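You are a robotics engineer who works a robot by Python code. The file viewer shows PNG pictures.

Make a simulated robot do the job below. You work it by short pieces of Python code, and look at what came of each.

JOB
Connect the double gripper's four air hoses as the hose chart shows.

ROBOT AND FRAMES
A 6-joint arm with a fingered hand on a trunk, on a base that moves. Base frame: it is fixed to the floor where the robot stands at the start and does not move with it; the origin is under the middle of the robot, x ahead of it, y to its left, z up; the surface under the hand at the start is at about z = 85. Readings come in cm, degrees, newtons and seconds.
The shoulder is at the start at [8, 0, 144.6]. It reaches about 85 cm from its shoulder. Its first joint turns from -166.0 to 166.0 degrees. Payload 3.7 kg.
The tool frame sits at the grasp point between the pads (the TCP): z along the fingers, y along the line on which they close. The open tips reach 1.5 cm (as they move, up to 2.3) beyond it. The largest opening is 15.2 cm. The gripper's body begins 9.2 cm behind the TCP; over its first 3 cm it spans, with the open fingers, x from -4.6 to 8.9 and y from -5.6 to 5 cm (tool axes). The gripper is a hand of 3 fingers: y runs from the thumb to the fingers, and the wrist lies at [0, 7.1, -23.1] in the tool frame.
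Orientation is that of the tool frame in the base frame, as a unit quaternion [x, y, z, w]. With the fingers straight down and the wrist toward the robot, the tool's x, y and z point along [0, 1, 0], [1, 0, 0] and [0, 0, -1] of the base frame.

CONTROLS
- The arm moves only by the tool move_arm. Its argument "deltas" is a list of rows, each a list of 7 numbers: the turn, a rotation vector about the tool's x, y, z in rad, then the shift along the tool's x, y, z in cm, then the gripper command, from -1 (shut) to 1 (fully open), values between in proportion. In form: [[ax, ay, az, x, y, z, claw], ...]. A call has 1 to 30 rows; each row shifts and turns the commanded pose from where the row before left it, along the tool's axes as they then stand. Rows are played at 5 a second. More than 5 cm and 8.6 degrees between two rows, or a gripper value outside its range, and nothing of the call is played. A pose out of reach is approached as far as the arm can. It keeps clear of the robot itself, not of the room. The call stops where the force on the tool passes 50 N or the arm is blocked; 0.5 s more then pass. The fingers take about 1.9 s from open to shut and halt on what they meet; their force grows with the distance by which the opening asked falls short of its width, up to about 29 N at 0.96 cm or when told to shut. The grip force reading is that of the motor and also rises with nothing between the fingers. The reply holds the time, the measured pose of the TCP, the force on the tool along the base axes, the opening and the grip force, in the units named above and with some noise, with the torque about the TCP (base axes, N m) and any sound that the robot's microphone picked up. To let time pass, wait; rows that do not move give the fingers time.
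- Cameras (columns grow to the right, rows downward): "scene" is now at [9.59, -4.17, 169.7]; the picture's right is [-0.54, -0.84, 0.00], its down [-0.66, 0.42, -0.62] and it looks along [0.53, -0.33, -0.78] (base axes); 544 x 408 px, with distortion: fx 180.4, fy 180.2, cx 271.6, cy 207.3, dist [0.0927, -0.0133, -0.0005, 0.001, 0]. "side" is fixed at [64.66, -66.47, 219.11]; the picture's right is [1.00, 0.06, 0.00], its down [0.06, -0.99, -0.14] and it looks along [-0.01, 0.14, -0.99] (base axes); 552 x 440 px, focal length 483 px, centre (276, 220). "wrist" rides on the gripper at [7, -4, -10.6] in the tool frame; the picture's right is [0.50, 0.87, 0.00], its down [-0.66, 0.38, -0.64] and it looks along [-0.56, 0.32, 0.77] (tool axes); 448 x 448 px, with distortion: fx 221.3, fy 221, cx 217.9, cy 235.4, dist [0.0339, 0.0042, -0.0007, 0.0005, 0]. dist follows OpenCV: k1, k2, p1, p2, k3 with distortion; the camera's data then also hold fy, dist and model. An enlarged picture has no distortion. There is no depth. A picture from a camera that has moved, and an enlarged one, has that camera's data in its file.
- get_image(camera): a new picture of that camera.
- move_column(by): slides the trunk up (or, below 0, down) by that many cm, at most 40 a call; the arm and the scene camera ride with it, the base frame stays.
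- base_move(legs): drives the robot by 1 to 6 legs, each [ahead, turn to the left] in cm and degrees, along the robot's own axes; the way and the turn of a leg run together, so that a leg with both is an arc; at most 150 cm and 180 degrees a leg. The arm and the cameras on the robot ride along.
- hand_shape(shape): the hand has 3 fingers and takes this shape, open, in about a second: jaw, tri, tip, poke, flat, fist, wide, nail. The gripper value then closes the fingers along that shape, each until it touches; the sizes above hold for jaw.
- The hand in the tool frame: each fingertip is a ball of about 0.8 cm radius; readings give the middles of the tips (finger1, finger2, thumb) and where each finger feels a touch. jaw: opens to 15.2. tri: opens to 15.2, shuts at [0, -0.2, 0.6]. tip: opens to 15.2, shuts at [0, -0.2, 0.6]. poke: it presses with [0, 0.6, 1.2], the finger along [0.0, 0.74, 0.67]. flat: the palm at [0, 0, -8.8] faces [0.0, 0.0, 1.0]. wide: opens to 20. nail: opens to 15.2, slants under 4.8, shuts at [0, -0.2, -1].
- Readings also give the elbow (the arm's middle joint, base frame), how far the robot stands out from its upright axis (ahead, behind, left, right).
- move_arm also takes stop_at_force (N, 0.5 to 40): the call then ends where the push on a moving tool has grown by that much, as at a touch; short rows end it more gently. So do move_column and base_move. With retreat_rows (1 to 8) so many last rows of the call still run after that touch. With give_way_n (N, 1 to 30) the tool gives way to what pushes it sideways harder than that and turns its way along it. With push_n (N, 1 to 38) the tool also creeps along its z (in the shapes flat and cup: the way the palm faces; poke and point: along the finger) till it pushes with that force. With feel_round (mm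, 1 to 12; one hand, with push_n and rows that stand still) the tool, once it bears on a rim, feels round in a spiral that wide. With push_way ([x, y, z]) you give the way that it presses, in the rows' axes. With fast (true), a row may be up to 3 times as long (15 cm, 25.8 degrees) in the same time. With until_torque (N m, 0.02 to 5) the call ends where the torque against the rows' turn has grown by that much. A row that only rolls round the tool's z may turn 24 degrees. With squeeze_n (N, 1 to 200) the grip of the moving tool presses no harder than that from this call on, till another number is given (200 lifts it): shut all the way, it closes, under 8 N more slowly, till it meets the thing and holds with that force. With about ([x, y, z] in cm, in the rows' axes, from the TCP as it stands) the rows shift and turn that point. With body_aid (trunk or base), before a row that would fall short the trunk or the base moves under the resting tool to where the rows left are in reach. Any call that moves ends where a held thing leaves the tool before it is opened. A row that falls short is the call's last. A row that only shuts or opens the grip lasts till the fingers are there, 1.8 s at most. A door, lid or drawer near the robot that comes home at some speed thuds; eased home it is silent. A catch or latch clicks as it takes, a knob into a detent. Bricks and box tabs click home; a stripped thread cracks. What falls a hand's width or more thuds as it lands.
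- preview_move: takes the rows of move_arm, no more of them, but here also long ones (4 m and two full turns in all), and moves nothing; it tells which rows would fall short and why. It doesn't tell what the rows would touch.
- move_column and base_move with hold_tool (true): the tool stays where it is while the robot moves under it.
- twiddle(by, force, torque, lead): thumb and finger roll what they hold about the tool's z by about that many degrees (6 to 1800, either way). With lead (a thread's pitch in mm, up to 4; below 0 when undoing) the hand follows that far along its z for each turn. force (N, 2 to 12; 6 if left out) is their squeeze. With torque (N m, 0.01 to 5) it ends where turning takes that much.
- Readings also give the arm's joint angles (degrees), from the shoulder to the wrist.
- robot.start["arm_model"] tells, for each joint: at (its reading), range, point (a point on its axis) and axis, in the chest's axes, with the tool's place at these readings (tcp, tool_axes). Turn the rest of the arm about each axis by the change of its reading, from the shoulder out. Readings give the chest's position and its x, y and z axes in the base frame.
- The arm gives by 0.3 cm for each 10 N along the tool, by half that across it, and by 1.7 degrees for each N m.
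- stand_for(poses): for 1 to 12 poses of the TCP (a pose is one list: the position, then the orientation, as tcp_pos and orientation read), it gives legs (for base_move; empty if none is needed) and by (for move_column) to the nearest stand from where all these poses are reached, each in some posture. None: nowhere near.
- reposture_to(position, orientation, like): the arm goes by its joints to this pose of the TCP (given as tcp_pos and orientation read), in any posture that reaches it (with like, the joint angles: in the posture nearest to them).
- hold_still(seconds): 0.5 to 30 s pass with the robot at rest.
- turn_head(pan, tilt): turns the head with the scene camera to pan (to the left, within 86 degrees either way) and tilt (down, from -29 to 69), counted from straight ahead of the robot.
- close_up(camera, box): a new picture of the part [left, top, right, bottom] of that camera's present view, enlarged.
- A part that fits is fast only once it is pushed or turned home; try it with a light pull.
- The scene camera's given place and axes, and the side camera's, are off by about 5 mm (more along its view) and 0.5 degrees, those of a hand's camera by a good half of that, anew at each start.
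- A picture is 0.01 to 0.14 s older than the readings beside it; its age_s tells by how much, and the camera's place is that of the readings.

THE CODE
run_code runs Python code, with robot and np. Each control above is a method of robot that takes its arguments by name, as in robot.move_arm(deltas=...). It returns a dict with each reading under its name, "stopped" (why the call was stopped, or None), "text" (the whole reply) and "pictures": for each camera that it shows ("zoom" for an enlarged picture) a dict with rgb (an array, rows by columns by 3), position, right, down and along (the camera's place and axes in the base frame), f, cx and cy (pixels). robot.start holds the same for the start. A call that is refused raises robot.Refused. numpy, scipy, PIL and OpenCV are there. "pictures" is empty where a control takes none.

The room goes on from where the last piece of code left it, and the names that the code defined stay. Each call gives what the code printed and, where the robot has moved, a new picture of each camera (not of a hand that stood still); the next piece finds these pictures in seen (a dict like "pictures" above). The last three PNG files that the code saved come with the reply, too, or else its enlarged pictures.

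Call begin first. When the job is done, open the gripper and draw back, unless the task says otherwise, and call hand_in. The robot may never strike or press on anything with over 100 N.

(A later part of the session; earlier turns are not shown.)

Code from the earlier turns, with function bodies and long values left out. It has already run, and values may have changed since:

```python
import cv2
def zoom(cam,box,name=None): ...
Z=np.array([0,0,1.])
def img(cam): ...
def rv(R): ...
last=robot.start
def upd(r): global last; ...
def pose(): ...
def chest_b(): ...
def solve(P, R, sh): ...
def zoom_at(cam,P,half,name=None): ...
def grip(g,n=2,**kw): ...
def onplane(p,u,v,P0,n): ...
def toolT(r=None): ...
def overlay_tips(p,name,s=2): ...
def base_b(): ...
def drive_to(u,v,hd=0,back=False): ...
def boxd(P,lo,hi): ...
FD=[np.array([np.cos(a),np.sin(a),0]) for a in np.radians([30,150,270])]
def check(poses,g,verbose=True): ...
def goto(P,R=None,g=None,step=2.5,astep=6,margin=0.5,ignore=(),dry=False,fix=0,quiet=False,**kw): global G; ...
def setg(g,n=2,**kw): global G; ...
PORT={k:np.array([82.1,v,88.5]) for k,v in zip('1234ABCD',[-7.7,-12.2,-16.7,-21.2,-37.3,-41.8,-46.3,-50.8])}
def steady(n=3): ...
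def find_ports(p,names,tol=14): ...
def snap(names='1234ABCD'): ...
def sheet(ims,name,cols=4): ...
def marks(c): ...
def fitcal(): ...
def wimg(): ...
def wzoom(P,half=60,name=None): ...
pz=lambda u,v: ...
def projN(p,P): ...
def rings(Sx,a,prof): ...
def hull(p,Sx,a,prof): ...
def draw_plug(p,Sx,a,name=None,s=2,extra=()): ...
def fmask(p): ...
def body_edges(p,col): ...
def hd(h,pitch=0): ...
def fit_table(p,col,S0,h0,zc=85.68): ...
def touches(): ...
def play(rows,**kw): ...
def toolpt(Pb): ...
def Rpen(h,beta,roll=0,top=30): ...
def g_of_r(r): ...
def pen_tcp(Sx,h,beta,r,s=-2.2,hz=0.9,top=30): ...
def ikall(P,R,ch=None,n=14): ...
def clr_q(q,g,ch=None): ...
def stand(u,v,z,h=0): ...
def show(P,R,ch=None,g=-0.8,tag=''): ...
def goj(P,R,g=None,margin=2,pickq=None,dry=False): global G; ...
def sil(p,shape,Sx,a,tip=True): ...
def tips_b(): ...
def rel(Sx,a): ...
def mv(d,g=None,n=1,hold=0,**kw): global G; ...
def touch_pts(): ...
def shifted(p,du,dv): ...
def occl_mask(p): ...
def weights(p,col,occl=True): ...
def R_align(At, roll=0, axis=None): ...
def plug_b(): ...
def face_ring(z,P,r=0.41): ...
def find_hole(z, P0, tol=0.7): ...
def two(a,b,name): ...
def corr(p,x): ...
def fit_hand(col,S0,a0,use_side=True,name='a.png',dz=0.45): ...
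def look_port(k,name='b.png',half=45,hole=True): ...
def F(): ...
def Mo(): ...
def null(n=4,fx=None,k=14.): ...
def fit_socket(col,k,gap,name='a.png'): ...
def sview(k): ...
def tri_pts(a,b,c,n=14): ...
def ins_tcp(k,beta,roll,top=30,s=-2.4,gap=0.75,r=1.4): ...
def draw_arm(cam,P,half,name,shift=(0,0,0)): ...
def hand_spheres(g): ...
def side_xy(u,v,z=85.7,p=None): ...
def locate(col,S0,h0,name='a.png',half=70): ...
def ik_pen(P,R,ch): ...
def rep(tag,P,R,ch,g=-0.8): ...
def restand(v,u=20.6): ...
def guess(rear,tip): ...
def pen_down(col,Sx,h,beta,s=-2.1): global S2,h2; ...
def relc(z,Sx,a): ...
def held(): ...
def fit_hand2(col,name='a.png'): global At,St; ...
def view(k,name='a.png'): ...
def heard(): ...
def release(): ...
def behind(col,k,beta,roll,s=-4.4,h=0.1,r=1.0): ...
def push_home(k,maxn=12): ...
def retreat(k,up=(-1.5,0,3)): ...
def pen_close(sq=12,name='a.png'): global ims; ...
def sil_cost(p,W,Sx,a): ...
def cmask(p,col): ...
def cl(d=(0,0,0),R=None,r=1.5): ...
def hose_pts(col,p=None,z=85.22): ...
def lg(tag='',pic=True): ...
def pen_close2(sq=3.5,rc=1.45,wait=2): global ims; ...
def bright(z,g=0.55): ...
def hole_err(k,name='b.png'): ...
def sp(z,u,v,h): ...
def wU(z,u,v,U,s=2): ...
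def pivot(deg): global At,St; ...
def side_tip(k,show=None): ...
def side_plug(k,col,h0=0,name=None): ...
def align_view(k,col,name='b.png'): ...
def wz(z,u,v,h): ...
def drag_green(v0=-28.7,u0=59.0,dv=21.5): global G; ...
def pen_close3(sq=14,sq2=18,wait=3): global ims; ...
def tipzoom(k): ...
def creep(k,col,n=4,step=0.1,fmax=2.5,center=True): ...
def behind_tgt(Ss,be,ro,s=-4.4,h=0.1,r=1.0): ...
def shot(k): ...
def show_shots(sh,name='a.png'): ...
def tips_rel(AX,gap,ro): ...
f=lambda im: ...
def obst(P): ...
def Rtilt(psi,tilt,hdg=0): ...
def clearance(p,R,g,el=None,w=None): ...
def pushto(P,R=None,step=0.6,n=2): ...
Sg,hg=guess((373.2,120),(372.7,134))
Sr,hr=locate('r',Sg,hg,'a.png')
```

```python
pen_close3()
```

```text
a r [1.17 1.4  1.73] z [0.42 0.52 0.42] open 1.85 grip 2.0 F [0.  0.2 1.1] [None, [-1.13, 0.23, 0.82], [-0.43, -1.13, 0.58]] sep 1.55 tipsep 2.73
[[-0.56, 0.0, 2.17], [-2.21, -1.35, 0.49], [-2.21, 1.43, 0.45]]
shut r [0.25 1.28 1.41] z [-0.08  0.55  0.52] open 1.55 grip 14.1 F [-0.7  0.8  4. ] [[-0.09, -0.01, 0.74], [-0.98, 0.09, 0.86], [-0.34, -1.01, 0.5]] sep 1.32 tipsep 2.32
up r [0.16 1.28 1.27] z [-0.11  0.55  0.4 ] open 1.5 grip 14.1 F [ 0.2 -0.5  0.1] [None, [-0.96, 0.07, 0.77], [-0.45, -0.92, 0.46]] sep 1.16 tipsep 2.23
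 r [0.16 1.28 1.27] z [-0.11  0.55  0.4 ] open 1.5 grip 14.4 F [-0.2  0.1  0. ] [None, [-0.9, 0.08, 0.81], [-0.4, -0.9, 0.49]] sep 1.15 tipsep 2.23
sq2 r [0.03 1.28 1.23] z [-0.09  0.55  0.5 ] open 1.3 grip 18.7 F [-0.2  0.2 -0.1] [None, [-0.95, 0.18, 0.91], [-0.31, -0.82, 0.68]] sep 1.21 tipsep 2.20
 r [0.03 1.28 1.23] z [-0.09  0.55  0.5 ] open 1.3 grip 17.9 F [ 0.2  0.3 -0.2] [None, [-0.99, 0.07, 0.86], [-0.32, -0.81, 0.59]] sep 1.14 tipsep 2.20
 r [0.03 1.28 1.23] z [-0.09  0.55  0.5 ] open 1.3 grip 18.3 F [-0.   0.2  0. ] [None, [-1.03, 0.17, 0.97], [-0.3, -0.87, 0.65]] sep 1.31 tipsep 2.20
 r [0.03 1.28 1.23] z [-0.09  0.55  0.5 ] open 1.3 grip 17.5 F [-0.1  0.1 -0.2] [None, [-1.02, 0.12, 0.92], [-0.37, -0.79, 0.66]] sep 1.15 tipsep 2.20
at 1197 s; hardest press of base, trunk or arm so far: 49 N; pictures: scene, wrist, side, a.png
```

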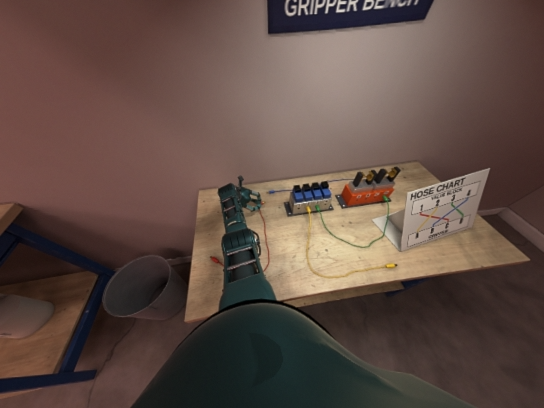

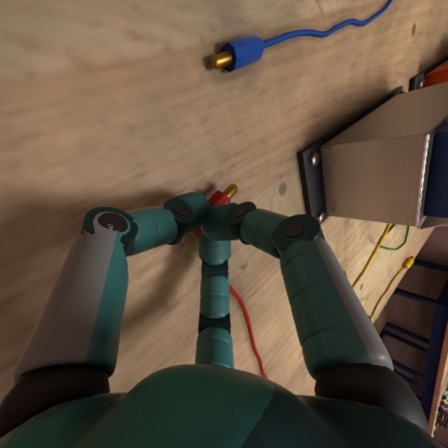

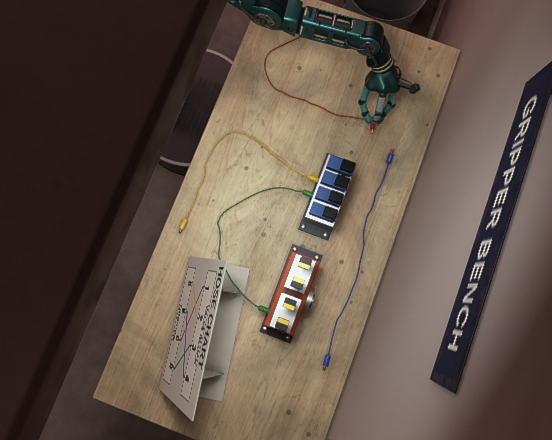

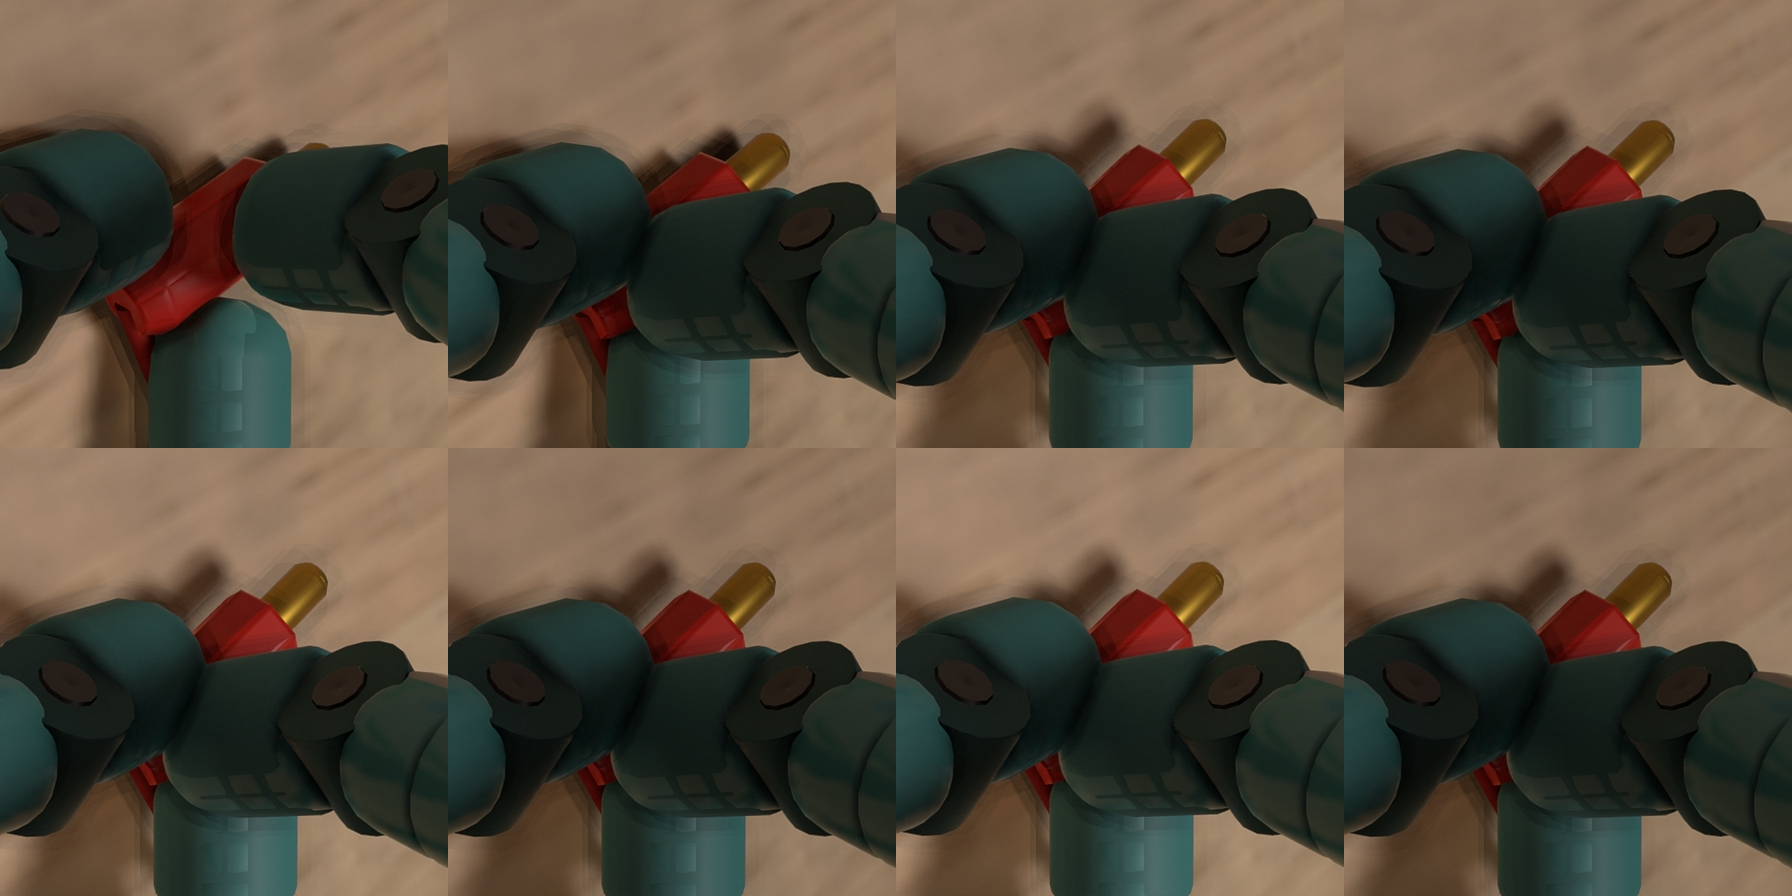

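```python
St=np.array([0.42,0.3,2.5]); At=np.cos(np.radians(45))*Z+np.sin(np.radians(45))*FD[0]
NOTIP=False
St,At=fit_hand('r',*plug_b(),use_side=False,dz=0.55)
print('beta',np.degrees(np.arccos(At[2])))
ch=stand(20.8,-3.3,133.5,-0.5)
for ro in (40,45,50,55,60):
    Ri=R_align(At,ro,hd(1))
    for back in (2.1,0.7):
        rep('C roll %d back %.1f'%(ro,back),PORT['C']-[back,0,0]-Ri@St,Ri,ch,g=g_of_r(1.3))
    rep('   open',PORT['C']-[1.5,0,0]-Ri@St,Ri,ch,g=g_of_r(2.25))
```

```text
in hand: S [90.676  8.84  86.811] heading -77.4 pitch -0.8 tool S [0.35  0.466 2.381] a [0.598 0.384 0.703] shift [0.294 0.063]
   tips rel [[-2.14, 0.18, 1.37], [-2.09, -0.95, 0.47], [-2.16, 1.24, 0.55]]
beta 45.30847748597396
   C roll 40 back 2.1 (array([ 45.,  36.,   0.,  65.,  11., -89.,  -7.]), {'table': (3.4, 9), 'chart': (-0.7, 13), 'rib': (1.5, 6), 'plugs': (2.7, 4)})
   C roll 40 back 0.7 (array([ 44.,  39.,   0.,  61.,  11., -86.,  -6.]), {'table': (3.4, 9), 'chart': (-0.9, 16), 'rib': (2.8, 6), 'plugs': (2.5, 4)})
      open (array([ 44.,  37.,   0.,  63.,  11., -88.,  -7.]), {'table': (2.8, 9), 'chart': (-0.7, 16), 'rib': (1.8, 6), 'plugs': (1.9, 4)})
   C roll 45 back 2.1 (array([ 43.,  34.,   0.,  68.,   7., -86.,  -7.]), {'table': (3.1, 9), 'chart': (0.4, 13), 'rib': (1.8, 6), 'plugs': (2.8, 4)})
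   C roll 45 back 0.7 (array([ 42.,  36.,   0.,  65.,   7., -84.,  -6.]), {'table': (3.1, 9), 'chart': (0.5, 16), 'rib': (2.9, 6), 'plugs': (2.6, 4)})
      open (array([ 43.,  35.,   0.,  67.,   7., -85.,  -6.]), {'table': (2.5, 9), 'chart': (0.5, 13), 'rib': (2.0, 6), 'plugs': (2.1, 4)})
   C roll 50 back 2.1 (array([ 42.,  31.,   0.,  71.,   3., -82.,  -6.]), {'table': (2.9, 9), 'chart': (1.5, 13), 'rib': (2.0, 6), 'plugs': (2.9, 4)})
   C roll 50 back 0.7 (array([ 41.,  33.,   0.,  67.,   3., -80.,  -5.]), {'table': (2.9, 9), 'chart': (1.8, 13), 'rib': (3.1, 6), 'plugs': (2.7, 4)})
      open (array([ 42.,  32.,   0.,  69.,   3., -81.,  -6.]), {'table': (2.3, 9), 'chart': (1.6, 13), 'rib': (2.2, 6), 'plugs': (2.2, 4)})
   C roll 55 back 2.1 (array([ 41.,  29.,   0.,  73.,  -0., -78.,  -6.]), {'table': (2.6, 10), 'chart': (2.4, 12), 'rib': (2.3, 6), 'plugs': (3.0, 4)})
   C roll 55 back 0.7 (array([ 39.,  31.,   0.,  69.,  -1., -77.,  -5.]), {'table': (2.6, 10), 'chart': (2.9, 13), 'rib': (3.3, 6), 'plugs': (2.8, 4)})
      open (array([ 40.,  30.,   0.,  71.,  -1., -78.,  -5.]), {'table': (2.1, 9), 'chart': (2.7, 13), 'rib': (2.4, 6), 'plugs': (2.4, 4)})
   C roll 60 back 2.1 (array([ 39.,  27.,   0.,  74.,  -5., -74.,  -5.]), {'table': (2.2, 10), 'chart': (3.0, 12), 'rib': (2.6, 6), 'plugs': (3.1, 4)})
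   C roll 60 back 0.7 (array([ 38.,  29.,   0.,  70.,  -5., -73.,  -4.]), {'table': (2.2, 10), 'plugs': (2.9, 4)})
      open (array([ 39.,  28.,   0.,  72.,  -5., -73.,  -5.]), {'table': (1.8, 10), 'chart': (3.4, 12), 'rib': (2.7, 6), 'plugs': (2.5, 4)})
at 1197 s; hardest press of base, trunk or arm so far: 49 N; pictures: a.png
```

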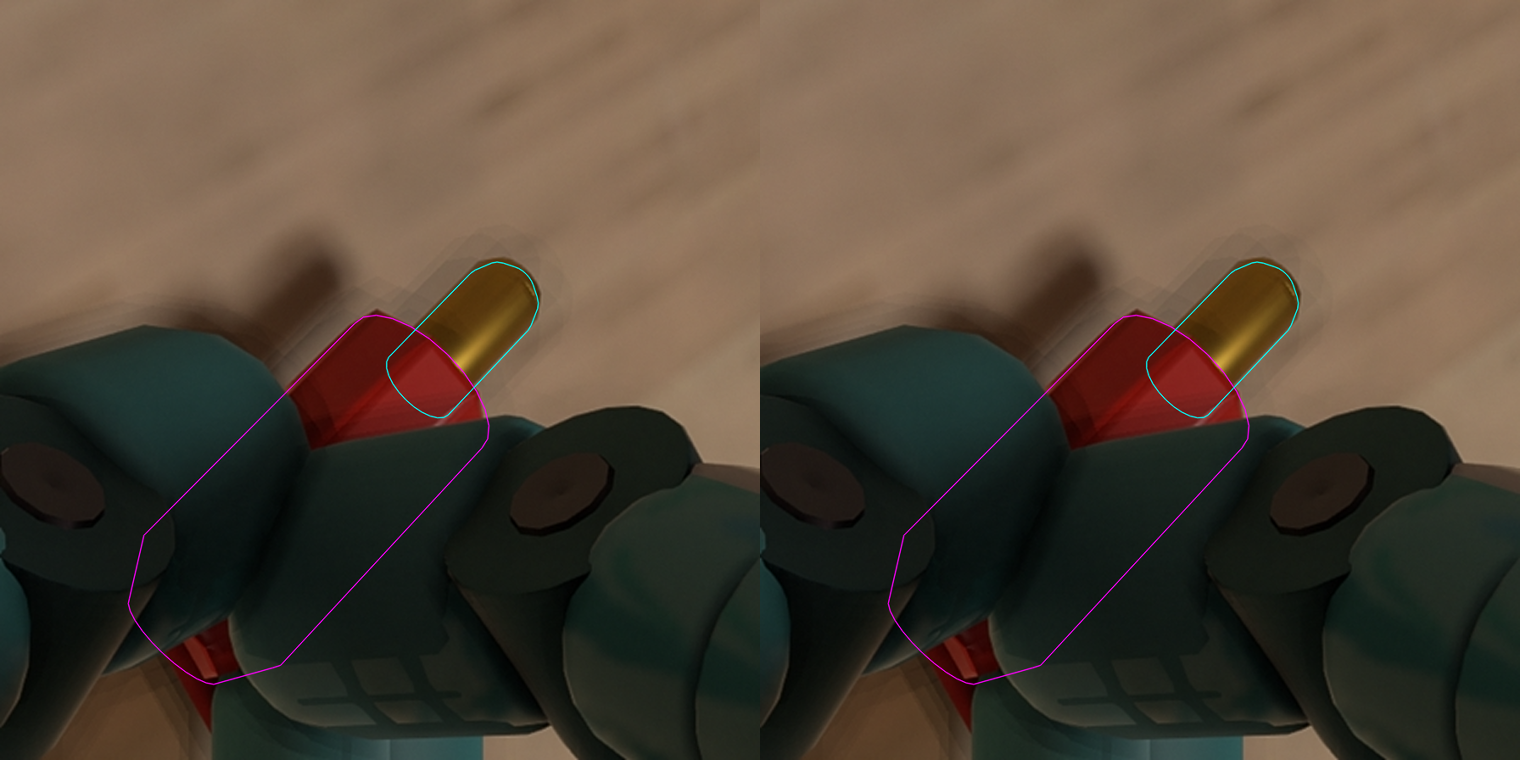

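```python
def plug_to(Sx,h,roll=0,pitch=0,**kw):
    Ri=R_align(At,roll,hd(h,pitch)); return goto(np.array(Sx,float)-Ri@St,Ri,**kw)
mv([0,0,4],n=5)
plug_to([82,9,95],-65,step=1.2,astep=3,quiet=True)
plug_to([72,0,96],-45,step=1.2,astep=3); 
plug_to([70,-14,97],-30,15,step=1.2,astep=3); ims=[]; lg()
zoom_at('side',[70,5,86],110,'a.png');
```

```text
check: ikerr 0.00 qend [ 20.   7.   0. 127.  25. -99.  81.] {}
t 1203.5 tcp [70.417  1.205 97.18 ] psi 174.8 z [ 0.535 -0.465 -0.706] F [-0.399  0.609 -0.8  ] open 1.31 grip 18.5 q [19.9, 7.0, 0.0, 127.1, 24.6, -98.5, 81.4]  
   > touch: [-, [-0.88, 0.15, 1.04], [-0.26, -0.82, 0.55]]
   > joints allow a turn about the tool's z of: [80.0, -20.0]
   > hardest press of base, trunk or arm so far: 49 N
   > stops so far: 1
  check: ikerr 1.06 qend [  41.   19.    0.  115.   29. -115.   48.] {}
Traceback (most recent call last):
  File "code215", line 6, in <module>
    plug_to([70,-14,97],-30,15,step=1.2,astep=3); ims=[]; lg()
    ~~~~~~~^^^^^^^^^^^^^^^^^^^^^^^^^^^^^^^^^^^^^
  File "code215", line 2, in plug_to
    Ri=R_align(At,roll,hd(h,pitch)); return goto(np.array(Sx,float)-Ri@St,Ri,**kw)
                                            ~~~~^^^^^^^^^^^^^^^^^^^^^^^^^^^^^^^^^^
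  File "code19", line 42, in goto
    if e>0.6: raise RuntimeError('reach %.2f'%e)
              ^^^^^^^^^^^^^^^^^^^^^^^^^^^^^^^^^^
RuntimeError: reach 1.06
at 1204 s; hardest press of base, trunk or arm so far: 49 N; pictures: scene, wrist, side
```

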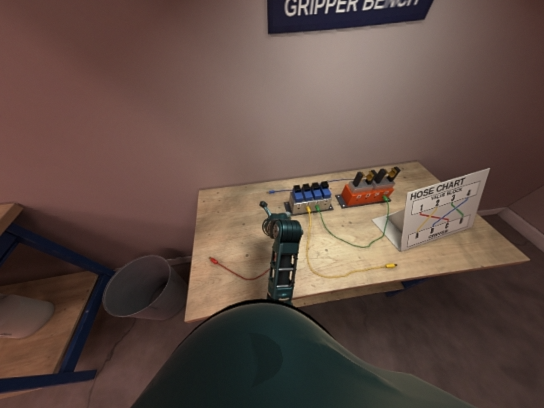

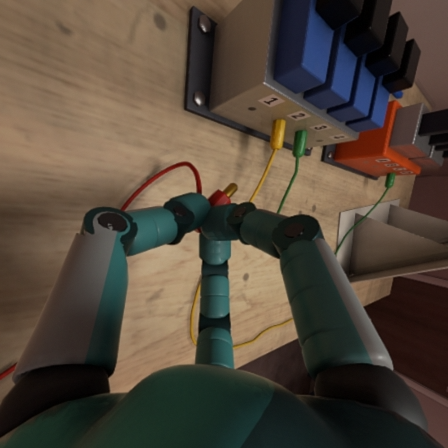

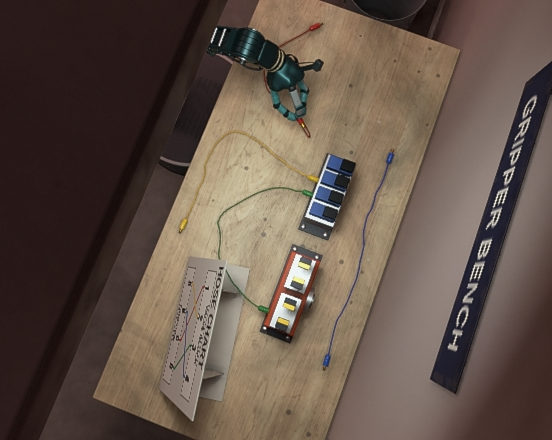

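```python
Ri=R_align(At,54,hd(1))
for cz in (133.5,128):
    rep('C from here %.0f'%cz,PORT['C']-[0.0,0,0]-Ri@St,Ri,stand(20.5,15.6,cz,-0.5),g=g_of_r(1.3))
Rm=R_align(At,35,hd(-15)); Pm=np.array([75,-12,96])-Rm@St
for u,v,h in [(20.5,15.6,0),(17.5,15.6,0),(17.5,15.6,-45),(17.5,15.6,-90),(17.5,6,-90),(17.5,-3.3,-90),(17.5,-3.3,-45),(17.5,-3.3,0),(20.8,-3.3,0)]:
    rep(str((u,v,h)),Pm,Rm,stand(u,v,133.5,h),g=g_of_r(1.3))
```

```text
C from here 134 None
   C from here 128 None
   (20.5, 15.6, 0) (array([  29.,   20.,    0.,  109.,    8., -113.,   29.]), {})
   (17.5, 15.6, 0) (array([  27.,   24.,    0.,  102.,    7., -110.,   31.]), {})
   (17.5, 15.6, -45) (array([ -27.,   24.,    0.,  102.,    4., -109.,   38.]), {})
   (17.5, 15.6, -90) (array([ -77.,   31.,    0.,   89.,    3., -103.,   42.]), {})
   (17.5, 6, -90) (array([ -89.,   30.,    0.,   92.,   -1., -105.,   53.]), {})
   (17.5, -3.3, -90) (array([-101.,   31.,    0.,   90.,   -5., -104.,   64.]), {})
   (17.5, -3.3, -45) (array([ -54.,   22.,    0.,  106.,   -4., -111.,   62.]), {})
   (17.5, -3.3, 0) (array([  -1.,   18.,    0.,  113.,   -2., -113.,   54.]), {})
   (20.8, -3.3, 0) None
at 1204 s; hardest press of base, trunk or arm so far: 49 N; pictures: none, as the robot has not moved
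```

```python
Rm=R_align(At,40,hd(-10)); Pm=np.array([74,-22,96])-Rm@St
for u,v,h in [(20.5,15.6,0),(17.5,15.6,0),(17.5,15.6,-45),(17.5,15.6,-90),(17.5,6,-90),(17.5,-3.3,-90),(17.5,-3.3,-45),(17.5,-3.3,0),(20.8,-3.3,0)]:
    rep(str((u,v,h)),Pm,Rm,stand(u,v,137.5,h),g=g_of_r(1.3))
```

```text
(20.5, 15.6, 0) (array([  41.,   23.,    0.,   92.,    7., -100.,    9.]), {})
   (17.5, 15.6, 0) (array([ 39.,  27.,   0.,  86.,   7., -97.,  12.]), {})
   (17.5, 15.6, -45) (array([-14.,  25.,   0.,  90.,   4., -98.,  19.]), {})
   (17.5, 15.6, -90) (array([-65.,  32.,   0.,  78.,   3., -93.,  24.]), {})
   (17.5, 6, -90) (array([-77.,  26.,   0.,  88.,  -1., -97.,  35.]), {})
   (17.5, -3.3, -90) (array([-89.,  24.,   0.,  91.,  -4., -99.,  46.]), {})
   (17.5, -3.3, -45) (array([ -40.,   16.,    0.,  105.,   -3., -104.,   42.]), {})
   (17.5, -3.3, 0) (array([  14.,   14.,    0.,  108.,   -0., -105.,   34.]), {})
   (20.8, -3.3, 0) (array([  16.,    9.,    0.,  115.,    0., -107.,   33.]), {})
at 1204 s; hardest press of base, trunk or arm so far: 49 N; pictures: none, as the robot has not moved
```

```python
upd(robot.move_column(by=4)); 
goto(Pm,Rm,step=1.2,astep=3); ims=[]; lg()
zoom_at('side',[70,-5,86],110,'a.png');
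```

```text
check: ikerr 0.00 qend [  41.   23.    0.   93.    7. -101.   10.] {}
t 1209.3 tcp [ 72.038 -20.746  96.84 ] psi -137.4 z [ 0.619 -0.539 -0.571] F [0.138 0.567 0.   ] open 1.31 grip 17.8 q [41.3, 23.2, 0.0, 92.7, 7.3, -100.3, 9.5]  
   > touch: [-, [-0.88, 0.13, 1.06], [-0.32, -0.81, 0.51]]
   > joints allow a turn about the tool's z of: [160.0, -180.0]
   > hardest press of base, trunk or arm so far: 49 N
   > stops so far: 1
 r [0.03 1.28 1.17] z [-0.09  0.55  0.36] open 1.31 grip 17.8 F [0.1 0.6 0. ] [None, [-0.88, 0.13, 1.06], [-0.32, -0.81, 0.51]] sep 1.22 tipsep 2.16
at 1209 s; hardest press of base, trunk or arm so far: 49 N; pictures: scene, wrist, side, a.png
```

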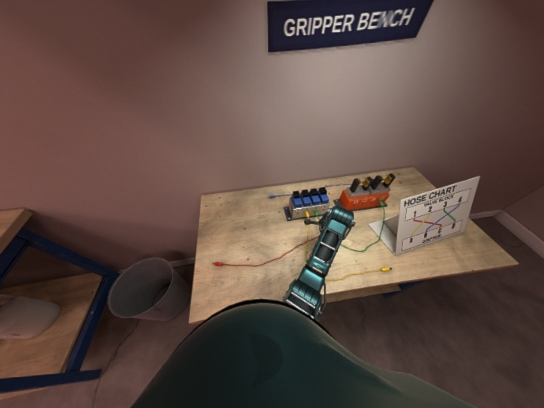

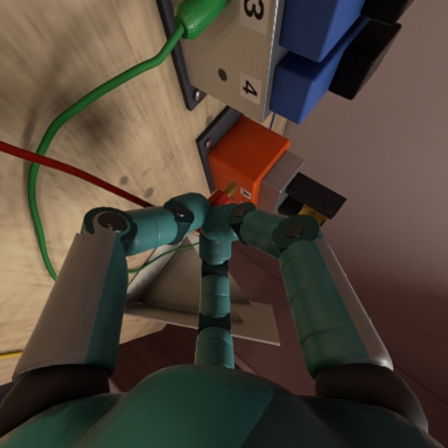

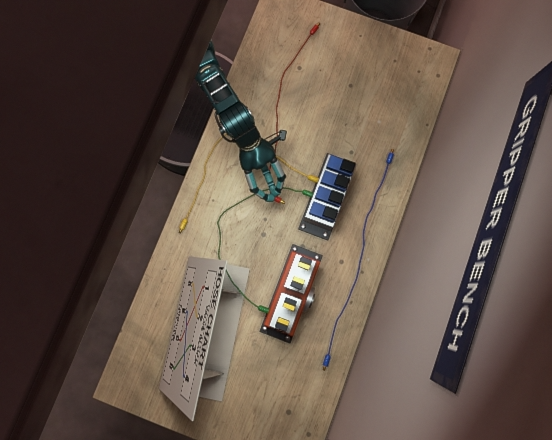

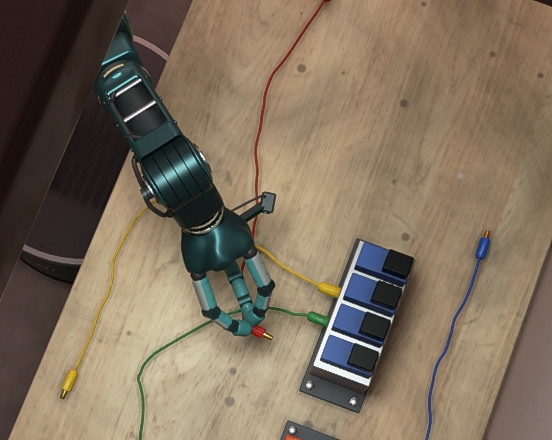

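```python
def leg(a,t):
    upd(robot.base_move(legs=[[float(a),float(t)]],hold_tool=True)); print(base_b(),pose()[0],last['joint angles'],last['stopped'],[x is not None for x in touch_pts()])
    if last['stopped']: raise RuntimeError('stopped')
leg(-3,0)
p,h=base_b(); d=np.array([17.5,-3.3])-p; a=np.degrees(np.arctan2(d[1],d[0]))
leg(0,a-h)
```

```text
(array([17.454, 15.554]), np.float64(-0.1999999999999993)) [ 72.057 -20.772  96.89 ] [38.7, 27.1, 0.0, 86.3, 6.6, -97.5, 11.6] None [False, True, True]
(array([17.465, 15.756]), np.float64(-89.3)) [ 72.432 -20.362  96.97 ] [-65.0, 31.7, 0.0, 78.2, 2.3, -93.1, 24.5] None [False, True, True]
at 1225 s; hardest press of base, trunk or arm so far: 49 N; pictures: scene, wrist, side
```

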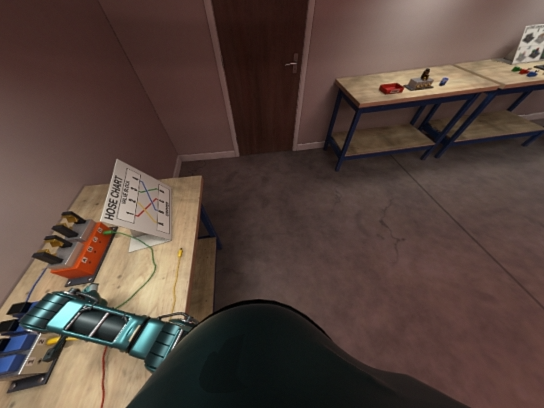

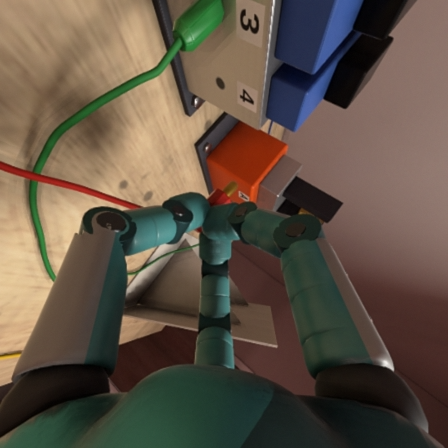

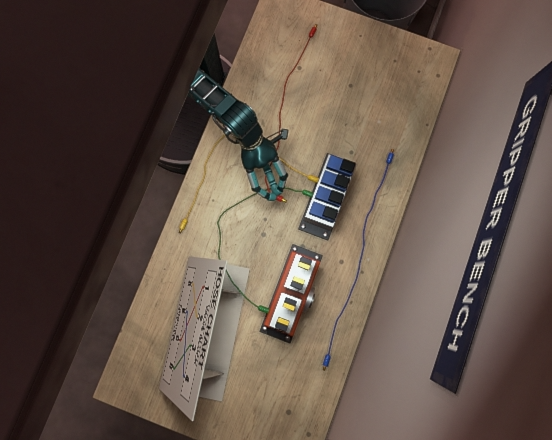

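```python
leg(base_b()[0][1]+3.3,0)
leg(0,-base_b()[1])
leg(20.6-base_b()[0][0],0)
ims=[]; lg(); print(chest_b()[0])
```

```text
(array([17.363, -2.919]), np.float64(-89.0)) [ 72.357 -20.123  96.84 ] [-89.0, 24.2, 0.0, 91.3, -4.7, -99.1, 46.7] None [False, True, True]
(array([17.397, -3.296]), np.float64(-2.3999999999999986)) [ 71.758 -22.101  96.89 ] [13.0, 13.5, 0.0, 108.4, -0.9, -105.0, 34.9] None [False, True, True]
(array([21.145, -3.458]), np.float64(-2.599999999999998)) [ 71.591 -22.1    97.04 ] [14.2, 8.7, 0.0, 115.1, -0.5, -107.0, 33.8] None [False, True, True]
 r [0.28 1.13 1.28] z [-0.01  0.57  0.49] open 1.28 grip 7.8 F [-0.2  0.3 -0.2] [None, [-1.0, 0.16, 1.17], [-0.31, -0.9, 0.69]] sep 1.35 tipsep 2.14
[ 20.825  -3.338 137.33 ]
at 1245 s; hardest press of base, trunk or arm so far: 49 N; pictures: scene, wrist, side, 2185_zoom.png
```

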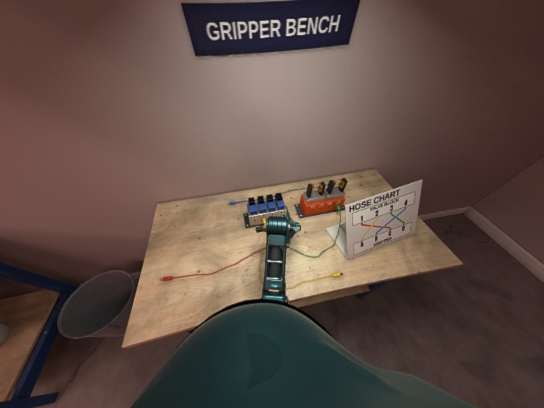

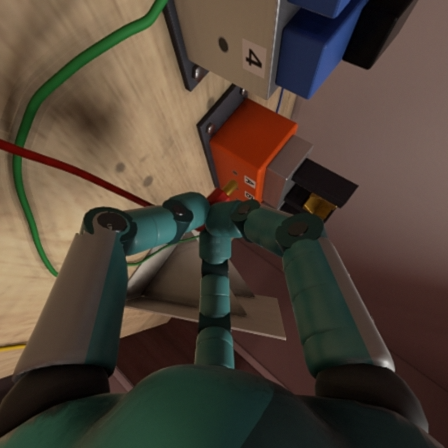

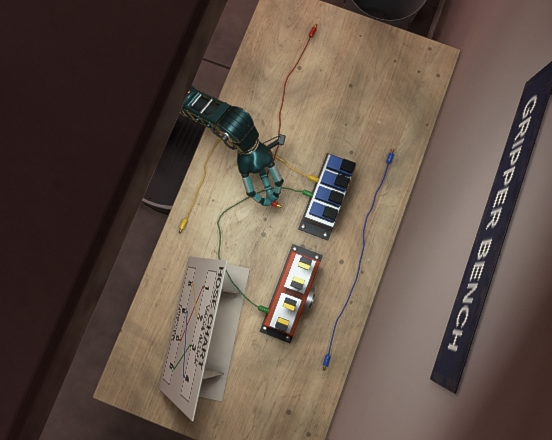

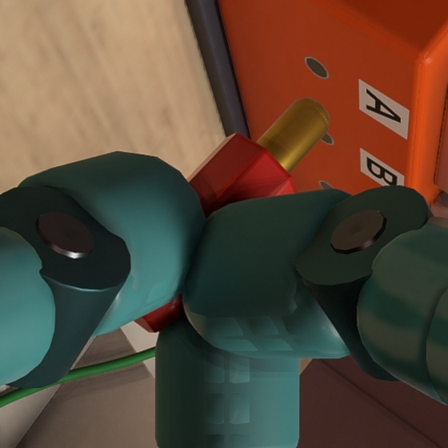

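```python
plug_to([74,-29,93],-10,40,step=1.0,astep=3,quiet=True); lg('a')
upd(robot.move_column(by=-3.8)); lg('col')
print(plug_b(),chest_b()[0])
mv([0,0,0],hold=6,squeeze_n=18); lg('sq')
steady(5); lg()
sheet(ims[-4:],'a.png',4)
```

```text
a r [0.28 1.13 1.28] z [-0.01  0.57  0.49] open 1.28 grip 8.1 F [0.  0.2 0.5] [None, [-1.03, 0.12, 1.09], [-0.24, -0.95, 0.78]] sep 1.37 tipsep 2.14
col r [0.28 1.13 1.28] z [-0.01  0.57  0.49] open 1.28 grip 8.6 F [ 0.   0.3 -0.4] [None, [-0.98, 0.15, 1.06], [-0.33, -0.86, 0.74]] sep 1.24 tipsep 2.14
(array([ 74.077, -28.998,  89.198]), array([ 0.985, -0.172, -0.003])) [ 21.05   -3.289 133.71 ]
sq r [0.28 1.13 1.28] z [-0.01  0.57  0.49] open 1.28 grip 8.9 F [-0.2 -0.  -0.3] [None, [-0.99, 0.13, 1.1], [-0.36, -0.92, 0.69]] sep 1.29 tipsep 2.14
 r [0.28 1.13 1.28] z [-0.01  0.57  0.49] open 1.28 grip 8.4 F [ 0.4 -0.1 -0.2] [None, [-0.95, 0.04, 1.1], [-0.38, -0.9, 0.74]] sep 1.16 tipsep 2.14
at 1251 s; hardest press of base, trunk or arm so far: 49 N; pictures: scene, wrist, side, a.png
```

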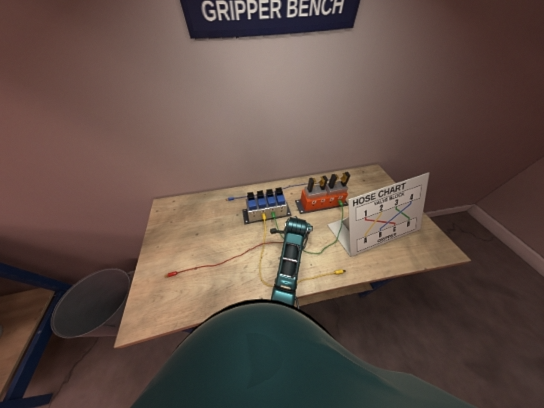

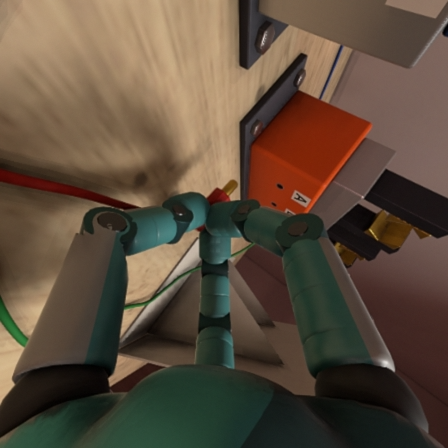

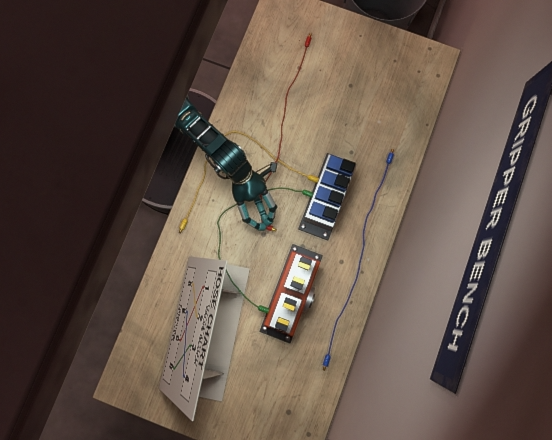

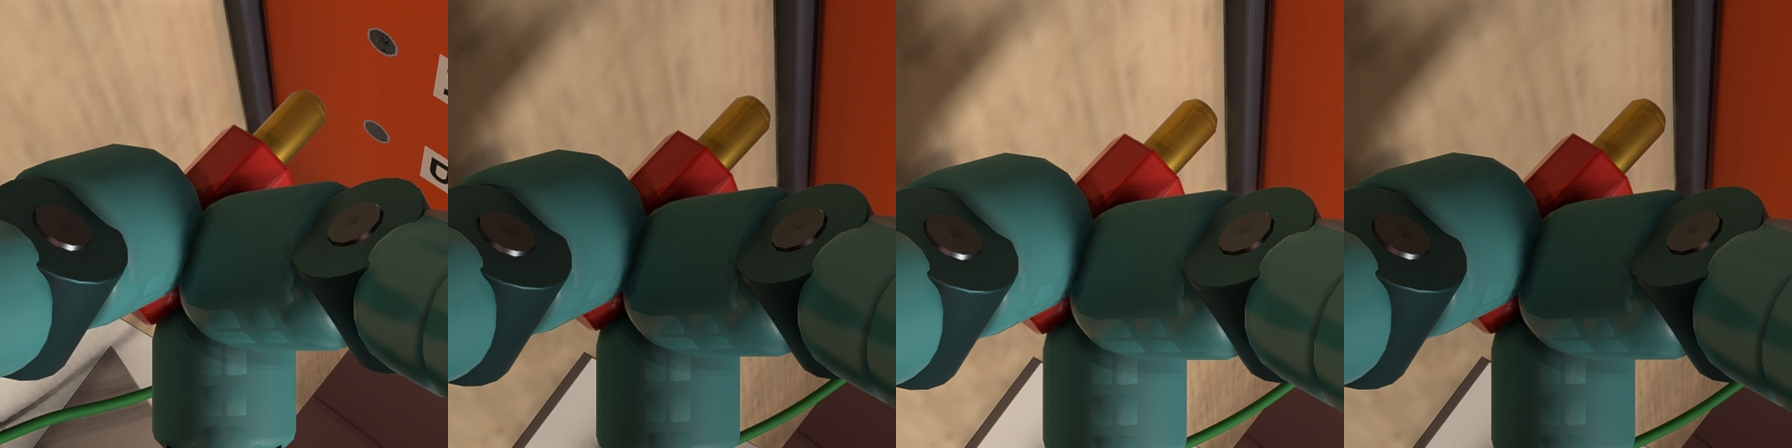

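```python
plug_to([75,-28,88.5],-20,10,step=1.0,astep=3,ignore=('table',)); 
plug_to([75,-28,86.8],-20,0,step=0.7,astep=3,ignore=('table',),quiet=True); ims=[]; lg('low')
mv([0,0,0],hold=6,squeeze_n=200); lg('sq200')
mv([0,0,0],hold=6,squeeze_n=18); lg('sq18')
steady(5); lg()
sheet(ims[-4:],'a.png',4); print(last['text'])
```

```text
check: ikerr 0.00 qend [  34.   15.    0.  100.   32. -102.   37.] {'table': (2.7, 9)}
t 1254.1 tcp [ 73.192 -26.87   89.73 ] psi -155.1 z [ 0.637 -0.314 -0.705] F [ 0.047 -0.823 -0.5  ] open 1.28 grip 7.8 q [34.2, 14.9, 0.0, 99.3, 32.2, -101.8, 36.7]  
   > touch: [-, [-1.03, 0.07, 1.2], [-0.27, -0.85, 0.65]]
   > joints allow a turn about the tool's z of: [120.0, -210.0]
   > hardest press of base, trunk or arm so far: 49 N
   > stops so far: 1
low r [0.28 1.13 1.28] z [-0.01  0.57  0.49] open 1.28 grip 7.5 F [0.2 0.2 0.4] [None, [-1.09, 0.1, 1.22], [-0.25, -0.86, 0.78]] sep 1.35 tipsep 2.14
sq200 r [0.18 1.13 1.22] z [-0.02  0.57  0.39] open 1.16 grip 13.6 F [-0.   0.3 -0.1] [None, [-1.0, 0.09, 1.17], [-0.3, -0.82, 0.59]] sep 1.29 tipsep 2.09
sq18 r [0.23 1.2  1.16] z [0.   0.65 0.5 ] open 1.04 grip 7.6 F [-0.   0.1 -0.3] [None, [-1.03, 0.04, 1.18], [-0.3, -0.75, 0.78]] sep 1.15 tipsep 2.05
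 r [0.23 1.2  1.16] z [0.   0.65 0.5 ] open 1.04 grip 7.5 F [-0.4  0.2 -0.6] [None, [-1.01, 0.13, 1.21], [-0.28, -0.72, 0.61]] sep 1.27 tipsep 2.05
clock: 1260.9
tcp_pos: [61.64, -47.9, 88.23]
orientation: [0.923, -0.05, 0.329, 0.195]
force: [0.5, 0.7, 0.5]
mean force: [-0.3, 0.31, -0.57]
moment: [-0.04, -0.01, -0.03]
opening: 1.04
grip_force: 7.5
shape: jaw
fingertips: [[0.2, 0.11, 0.0], [-1.05, 0.59, 0.65], [0.0, -1.16, 0.5]]
touch: [-, [-1.01, 0.13, 1.21], [-0.28, -0.72, 0.61]]
joint angles: [39.3, 16.0, 0.0, 92.3, 41.9, -100.5, 33.9]
elbow: [33.12, -23.17, 102.21]
trunk travel left (down, up): [-69.7, 14.3]
robot x, y, heading: [19.15, -9.59, -19.9]
stands out: [55.1, 26.8, 30.4, 30.7]
chest position: [19.13, -9.41, 133.72]
chest axes: [[0.9412, -0.3378, 0.0], [0.3378, 0.9412, 0.0001], [0.0, -0.0001, 1.0]]
head pan, tilt: [-10.0, 52.0]
hardest press of base, trunk or arm so far: 49 N
stops so far: 1
at 1261 s; hardest press of base, trunk or arm so far: 49 N; pictures: scene, wrist, side, a.png
```

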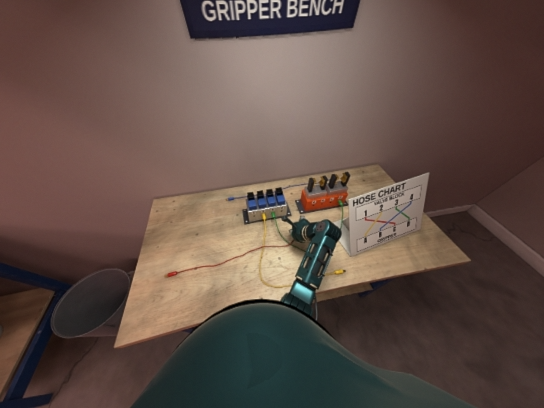

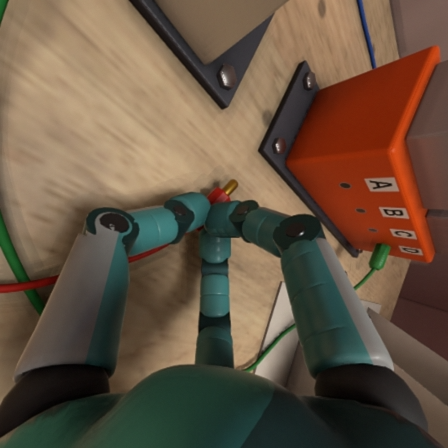

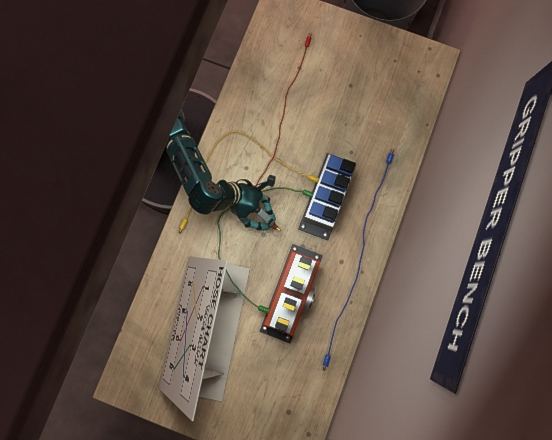

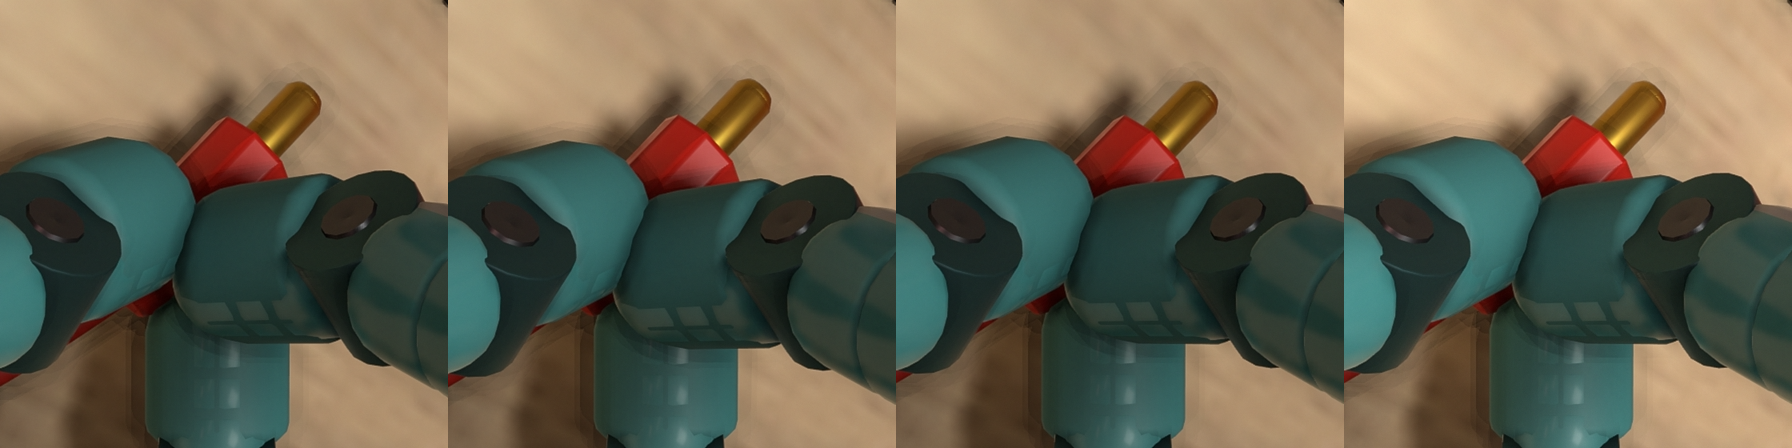

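```python
mv([0,0,-1.4],n=10,stop_at_force=2); print(last['stopped'] is not None,plug_b()[0],F())
mv([0,0,0.15],g_of_r(2.35),hold=5,squeeze_n=6)
mv([0,0,1.5],n=2); mv([0,0,1.3],g_of_r(2.9),n=1,hold=2)
Sr,hr=locate('r',np.array([75.1,-28.0,85.68]),-21,'a.png')
```

```text
True [ 74.999 -28.14   86.117] [-0.656  0.424  0.3  ]
plug shoulder [ 75.369 -28.14   85.68 ] heading -22.2 fill 0.81
at 1266 s; hardest press of base, trunk or arm so far: 49 N; pictures: scene, wrist, side, a.png
```

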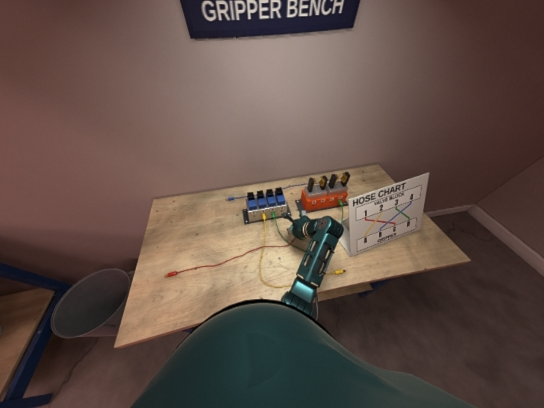

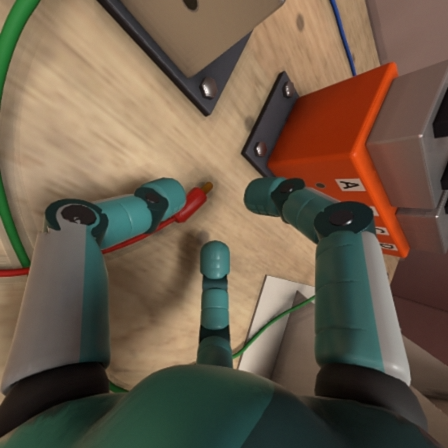

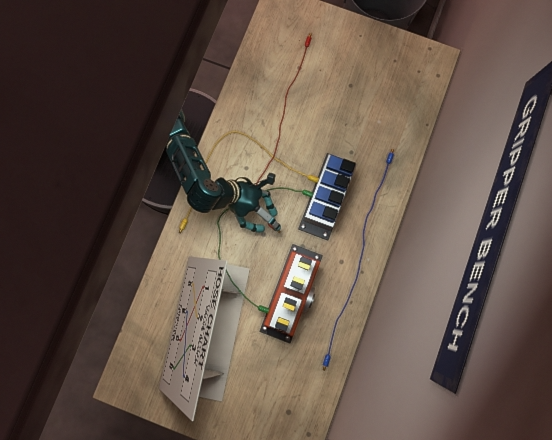

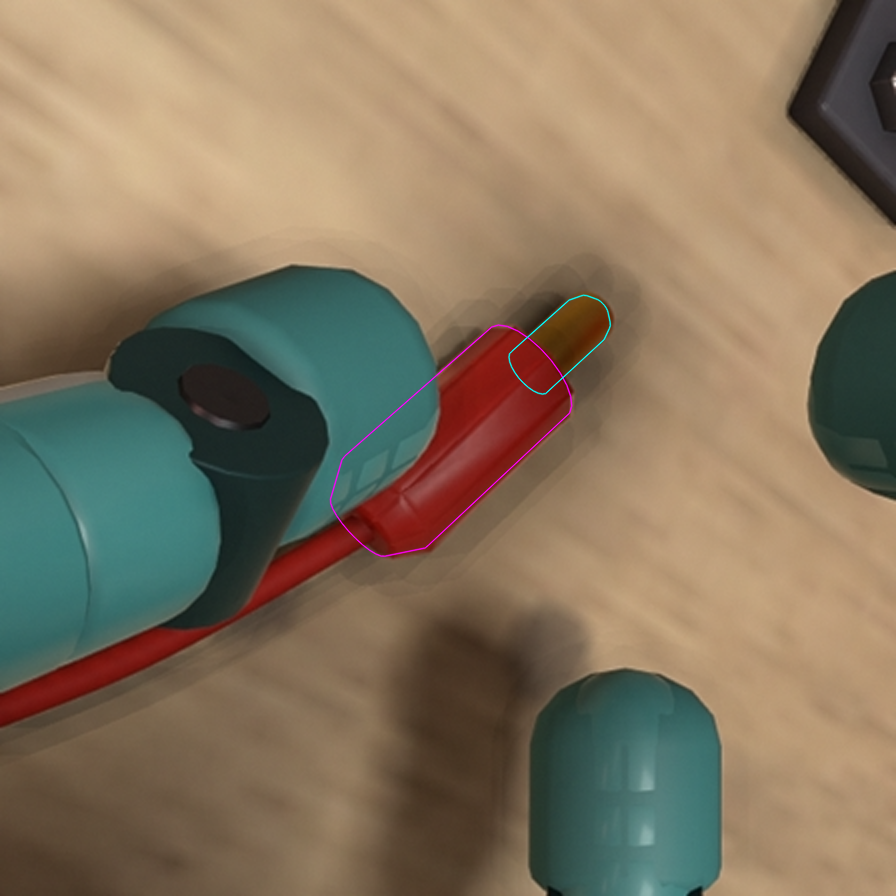

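```python
z=zoom_at('side',PORT['C']-[1.5,0,0],16); m=body_edges(z,'r')
z2=zoom_at('side',[66,22,86],16)
hsv=cv2.cvtColor(z['rgb'],cv2.COLOR_RGB2HSV)
two(z['rgb'],np.dstack([(m>0).astype(np.uint8)*255]*3),'a.png')
S=img('side'); z2=zoom('side',[296,29,320,53],'b.png'); h2_=cv2.cvtColor(z2['rgb'],cv2.COLOR_RGB2HSV); mm=cmask(z2,'r'); print('plug hsv',np.percentile(((h2_[mm][:,0].astype(int)*2+30)%360)-30,[2,25,50,75,98]),np.percentile(h2_[mm][:,1],[2,50,98]),np.percentile(h2_[mm][:,2],[2,50,98]))
mm=(hsv[...,1]>170)&((hsv[...,0]<15)|(hsv[...,0]>170)); print('orange hsv',np.percentile(((hsv[mm][:,0].astype(int)*2+30)%360)-30,[2,25,50,75,98]),np.percentile(hsv[mm][:,1],[2,50,98]),np.percentile(hsv[mm][:,2],[2,50,98]))
```

```text
plug hsv [ 2.  2.  4.  4. 34.] [180. 211. 227.] [ 87.   144.   188.76]
orange hsv [12. 16. 16. 16. 18.] [171. 220. 231.] [ 24. 154. 169.]
at 1266 s; hardest press of base, trunk or arm so far: 49 N; pictures: a.png, b.png
```

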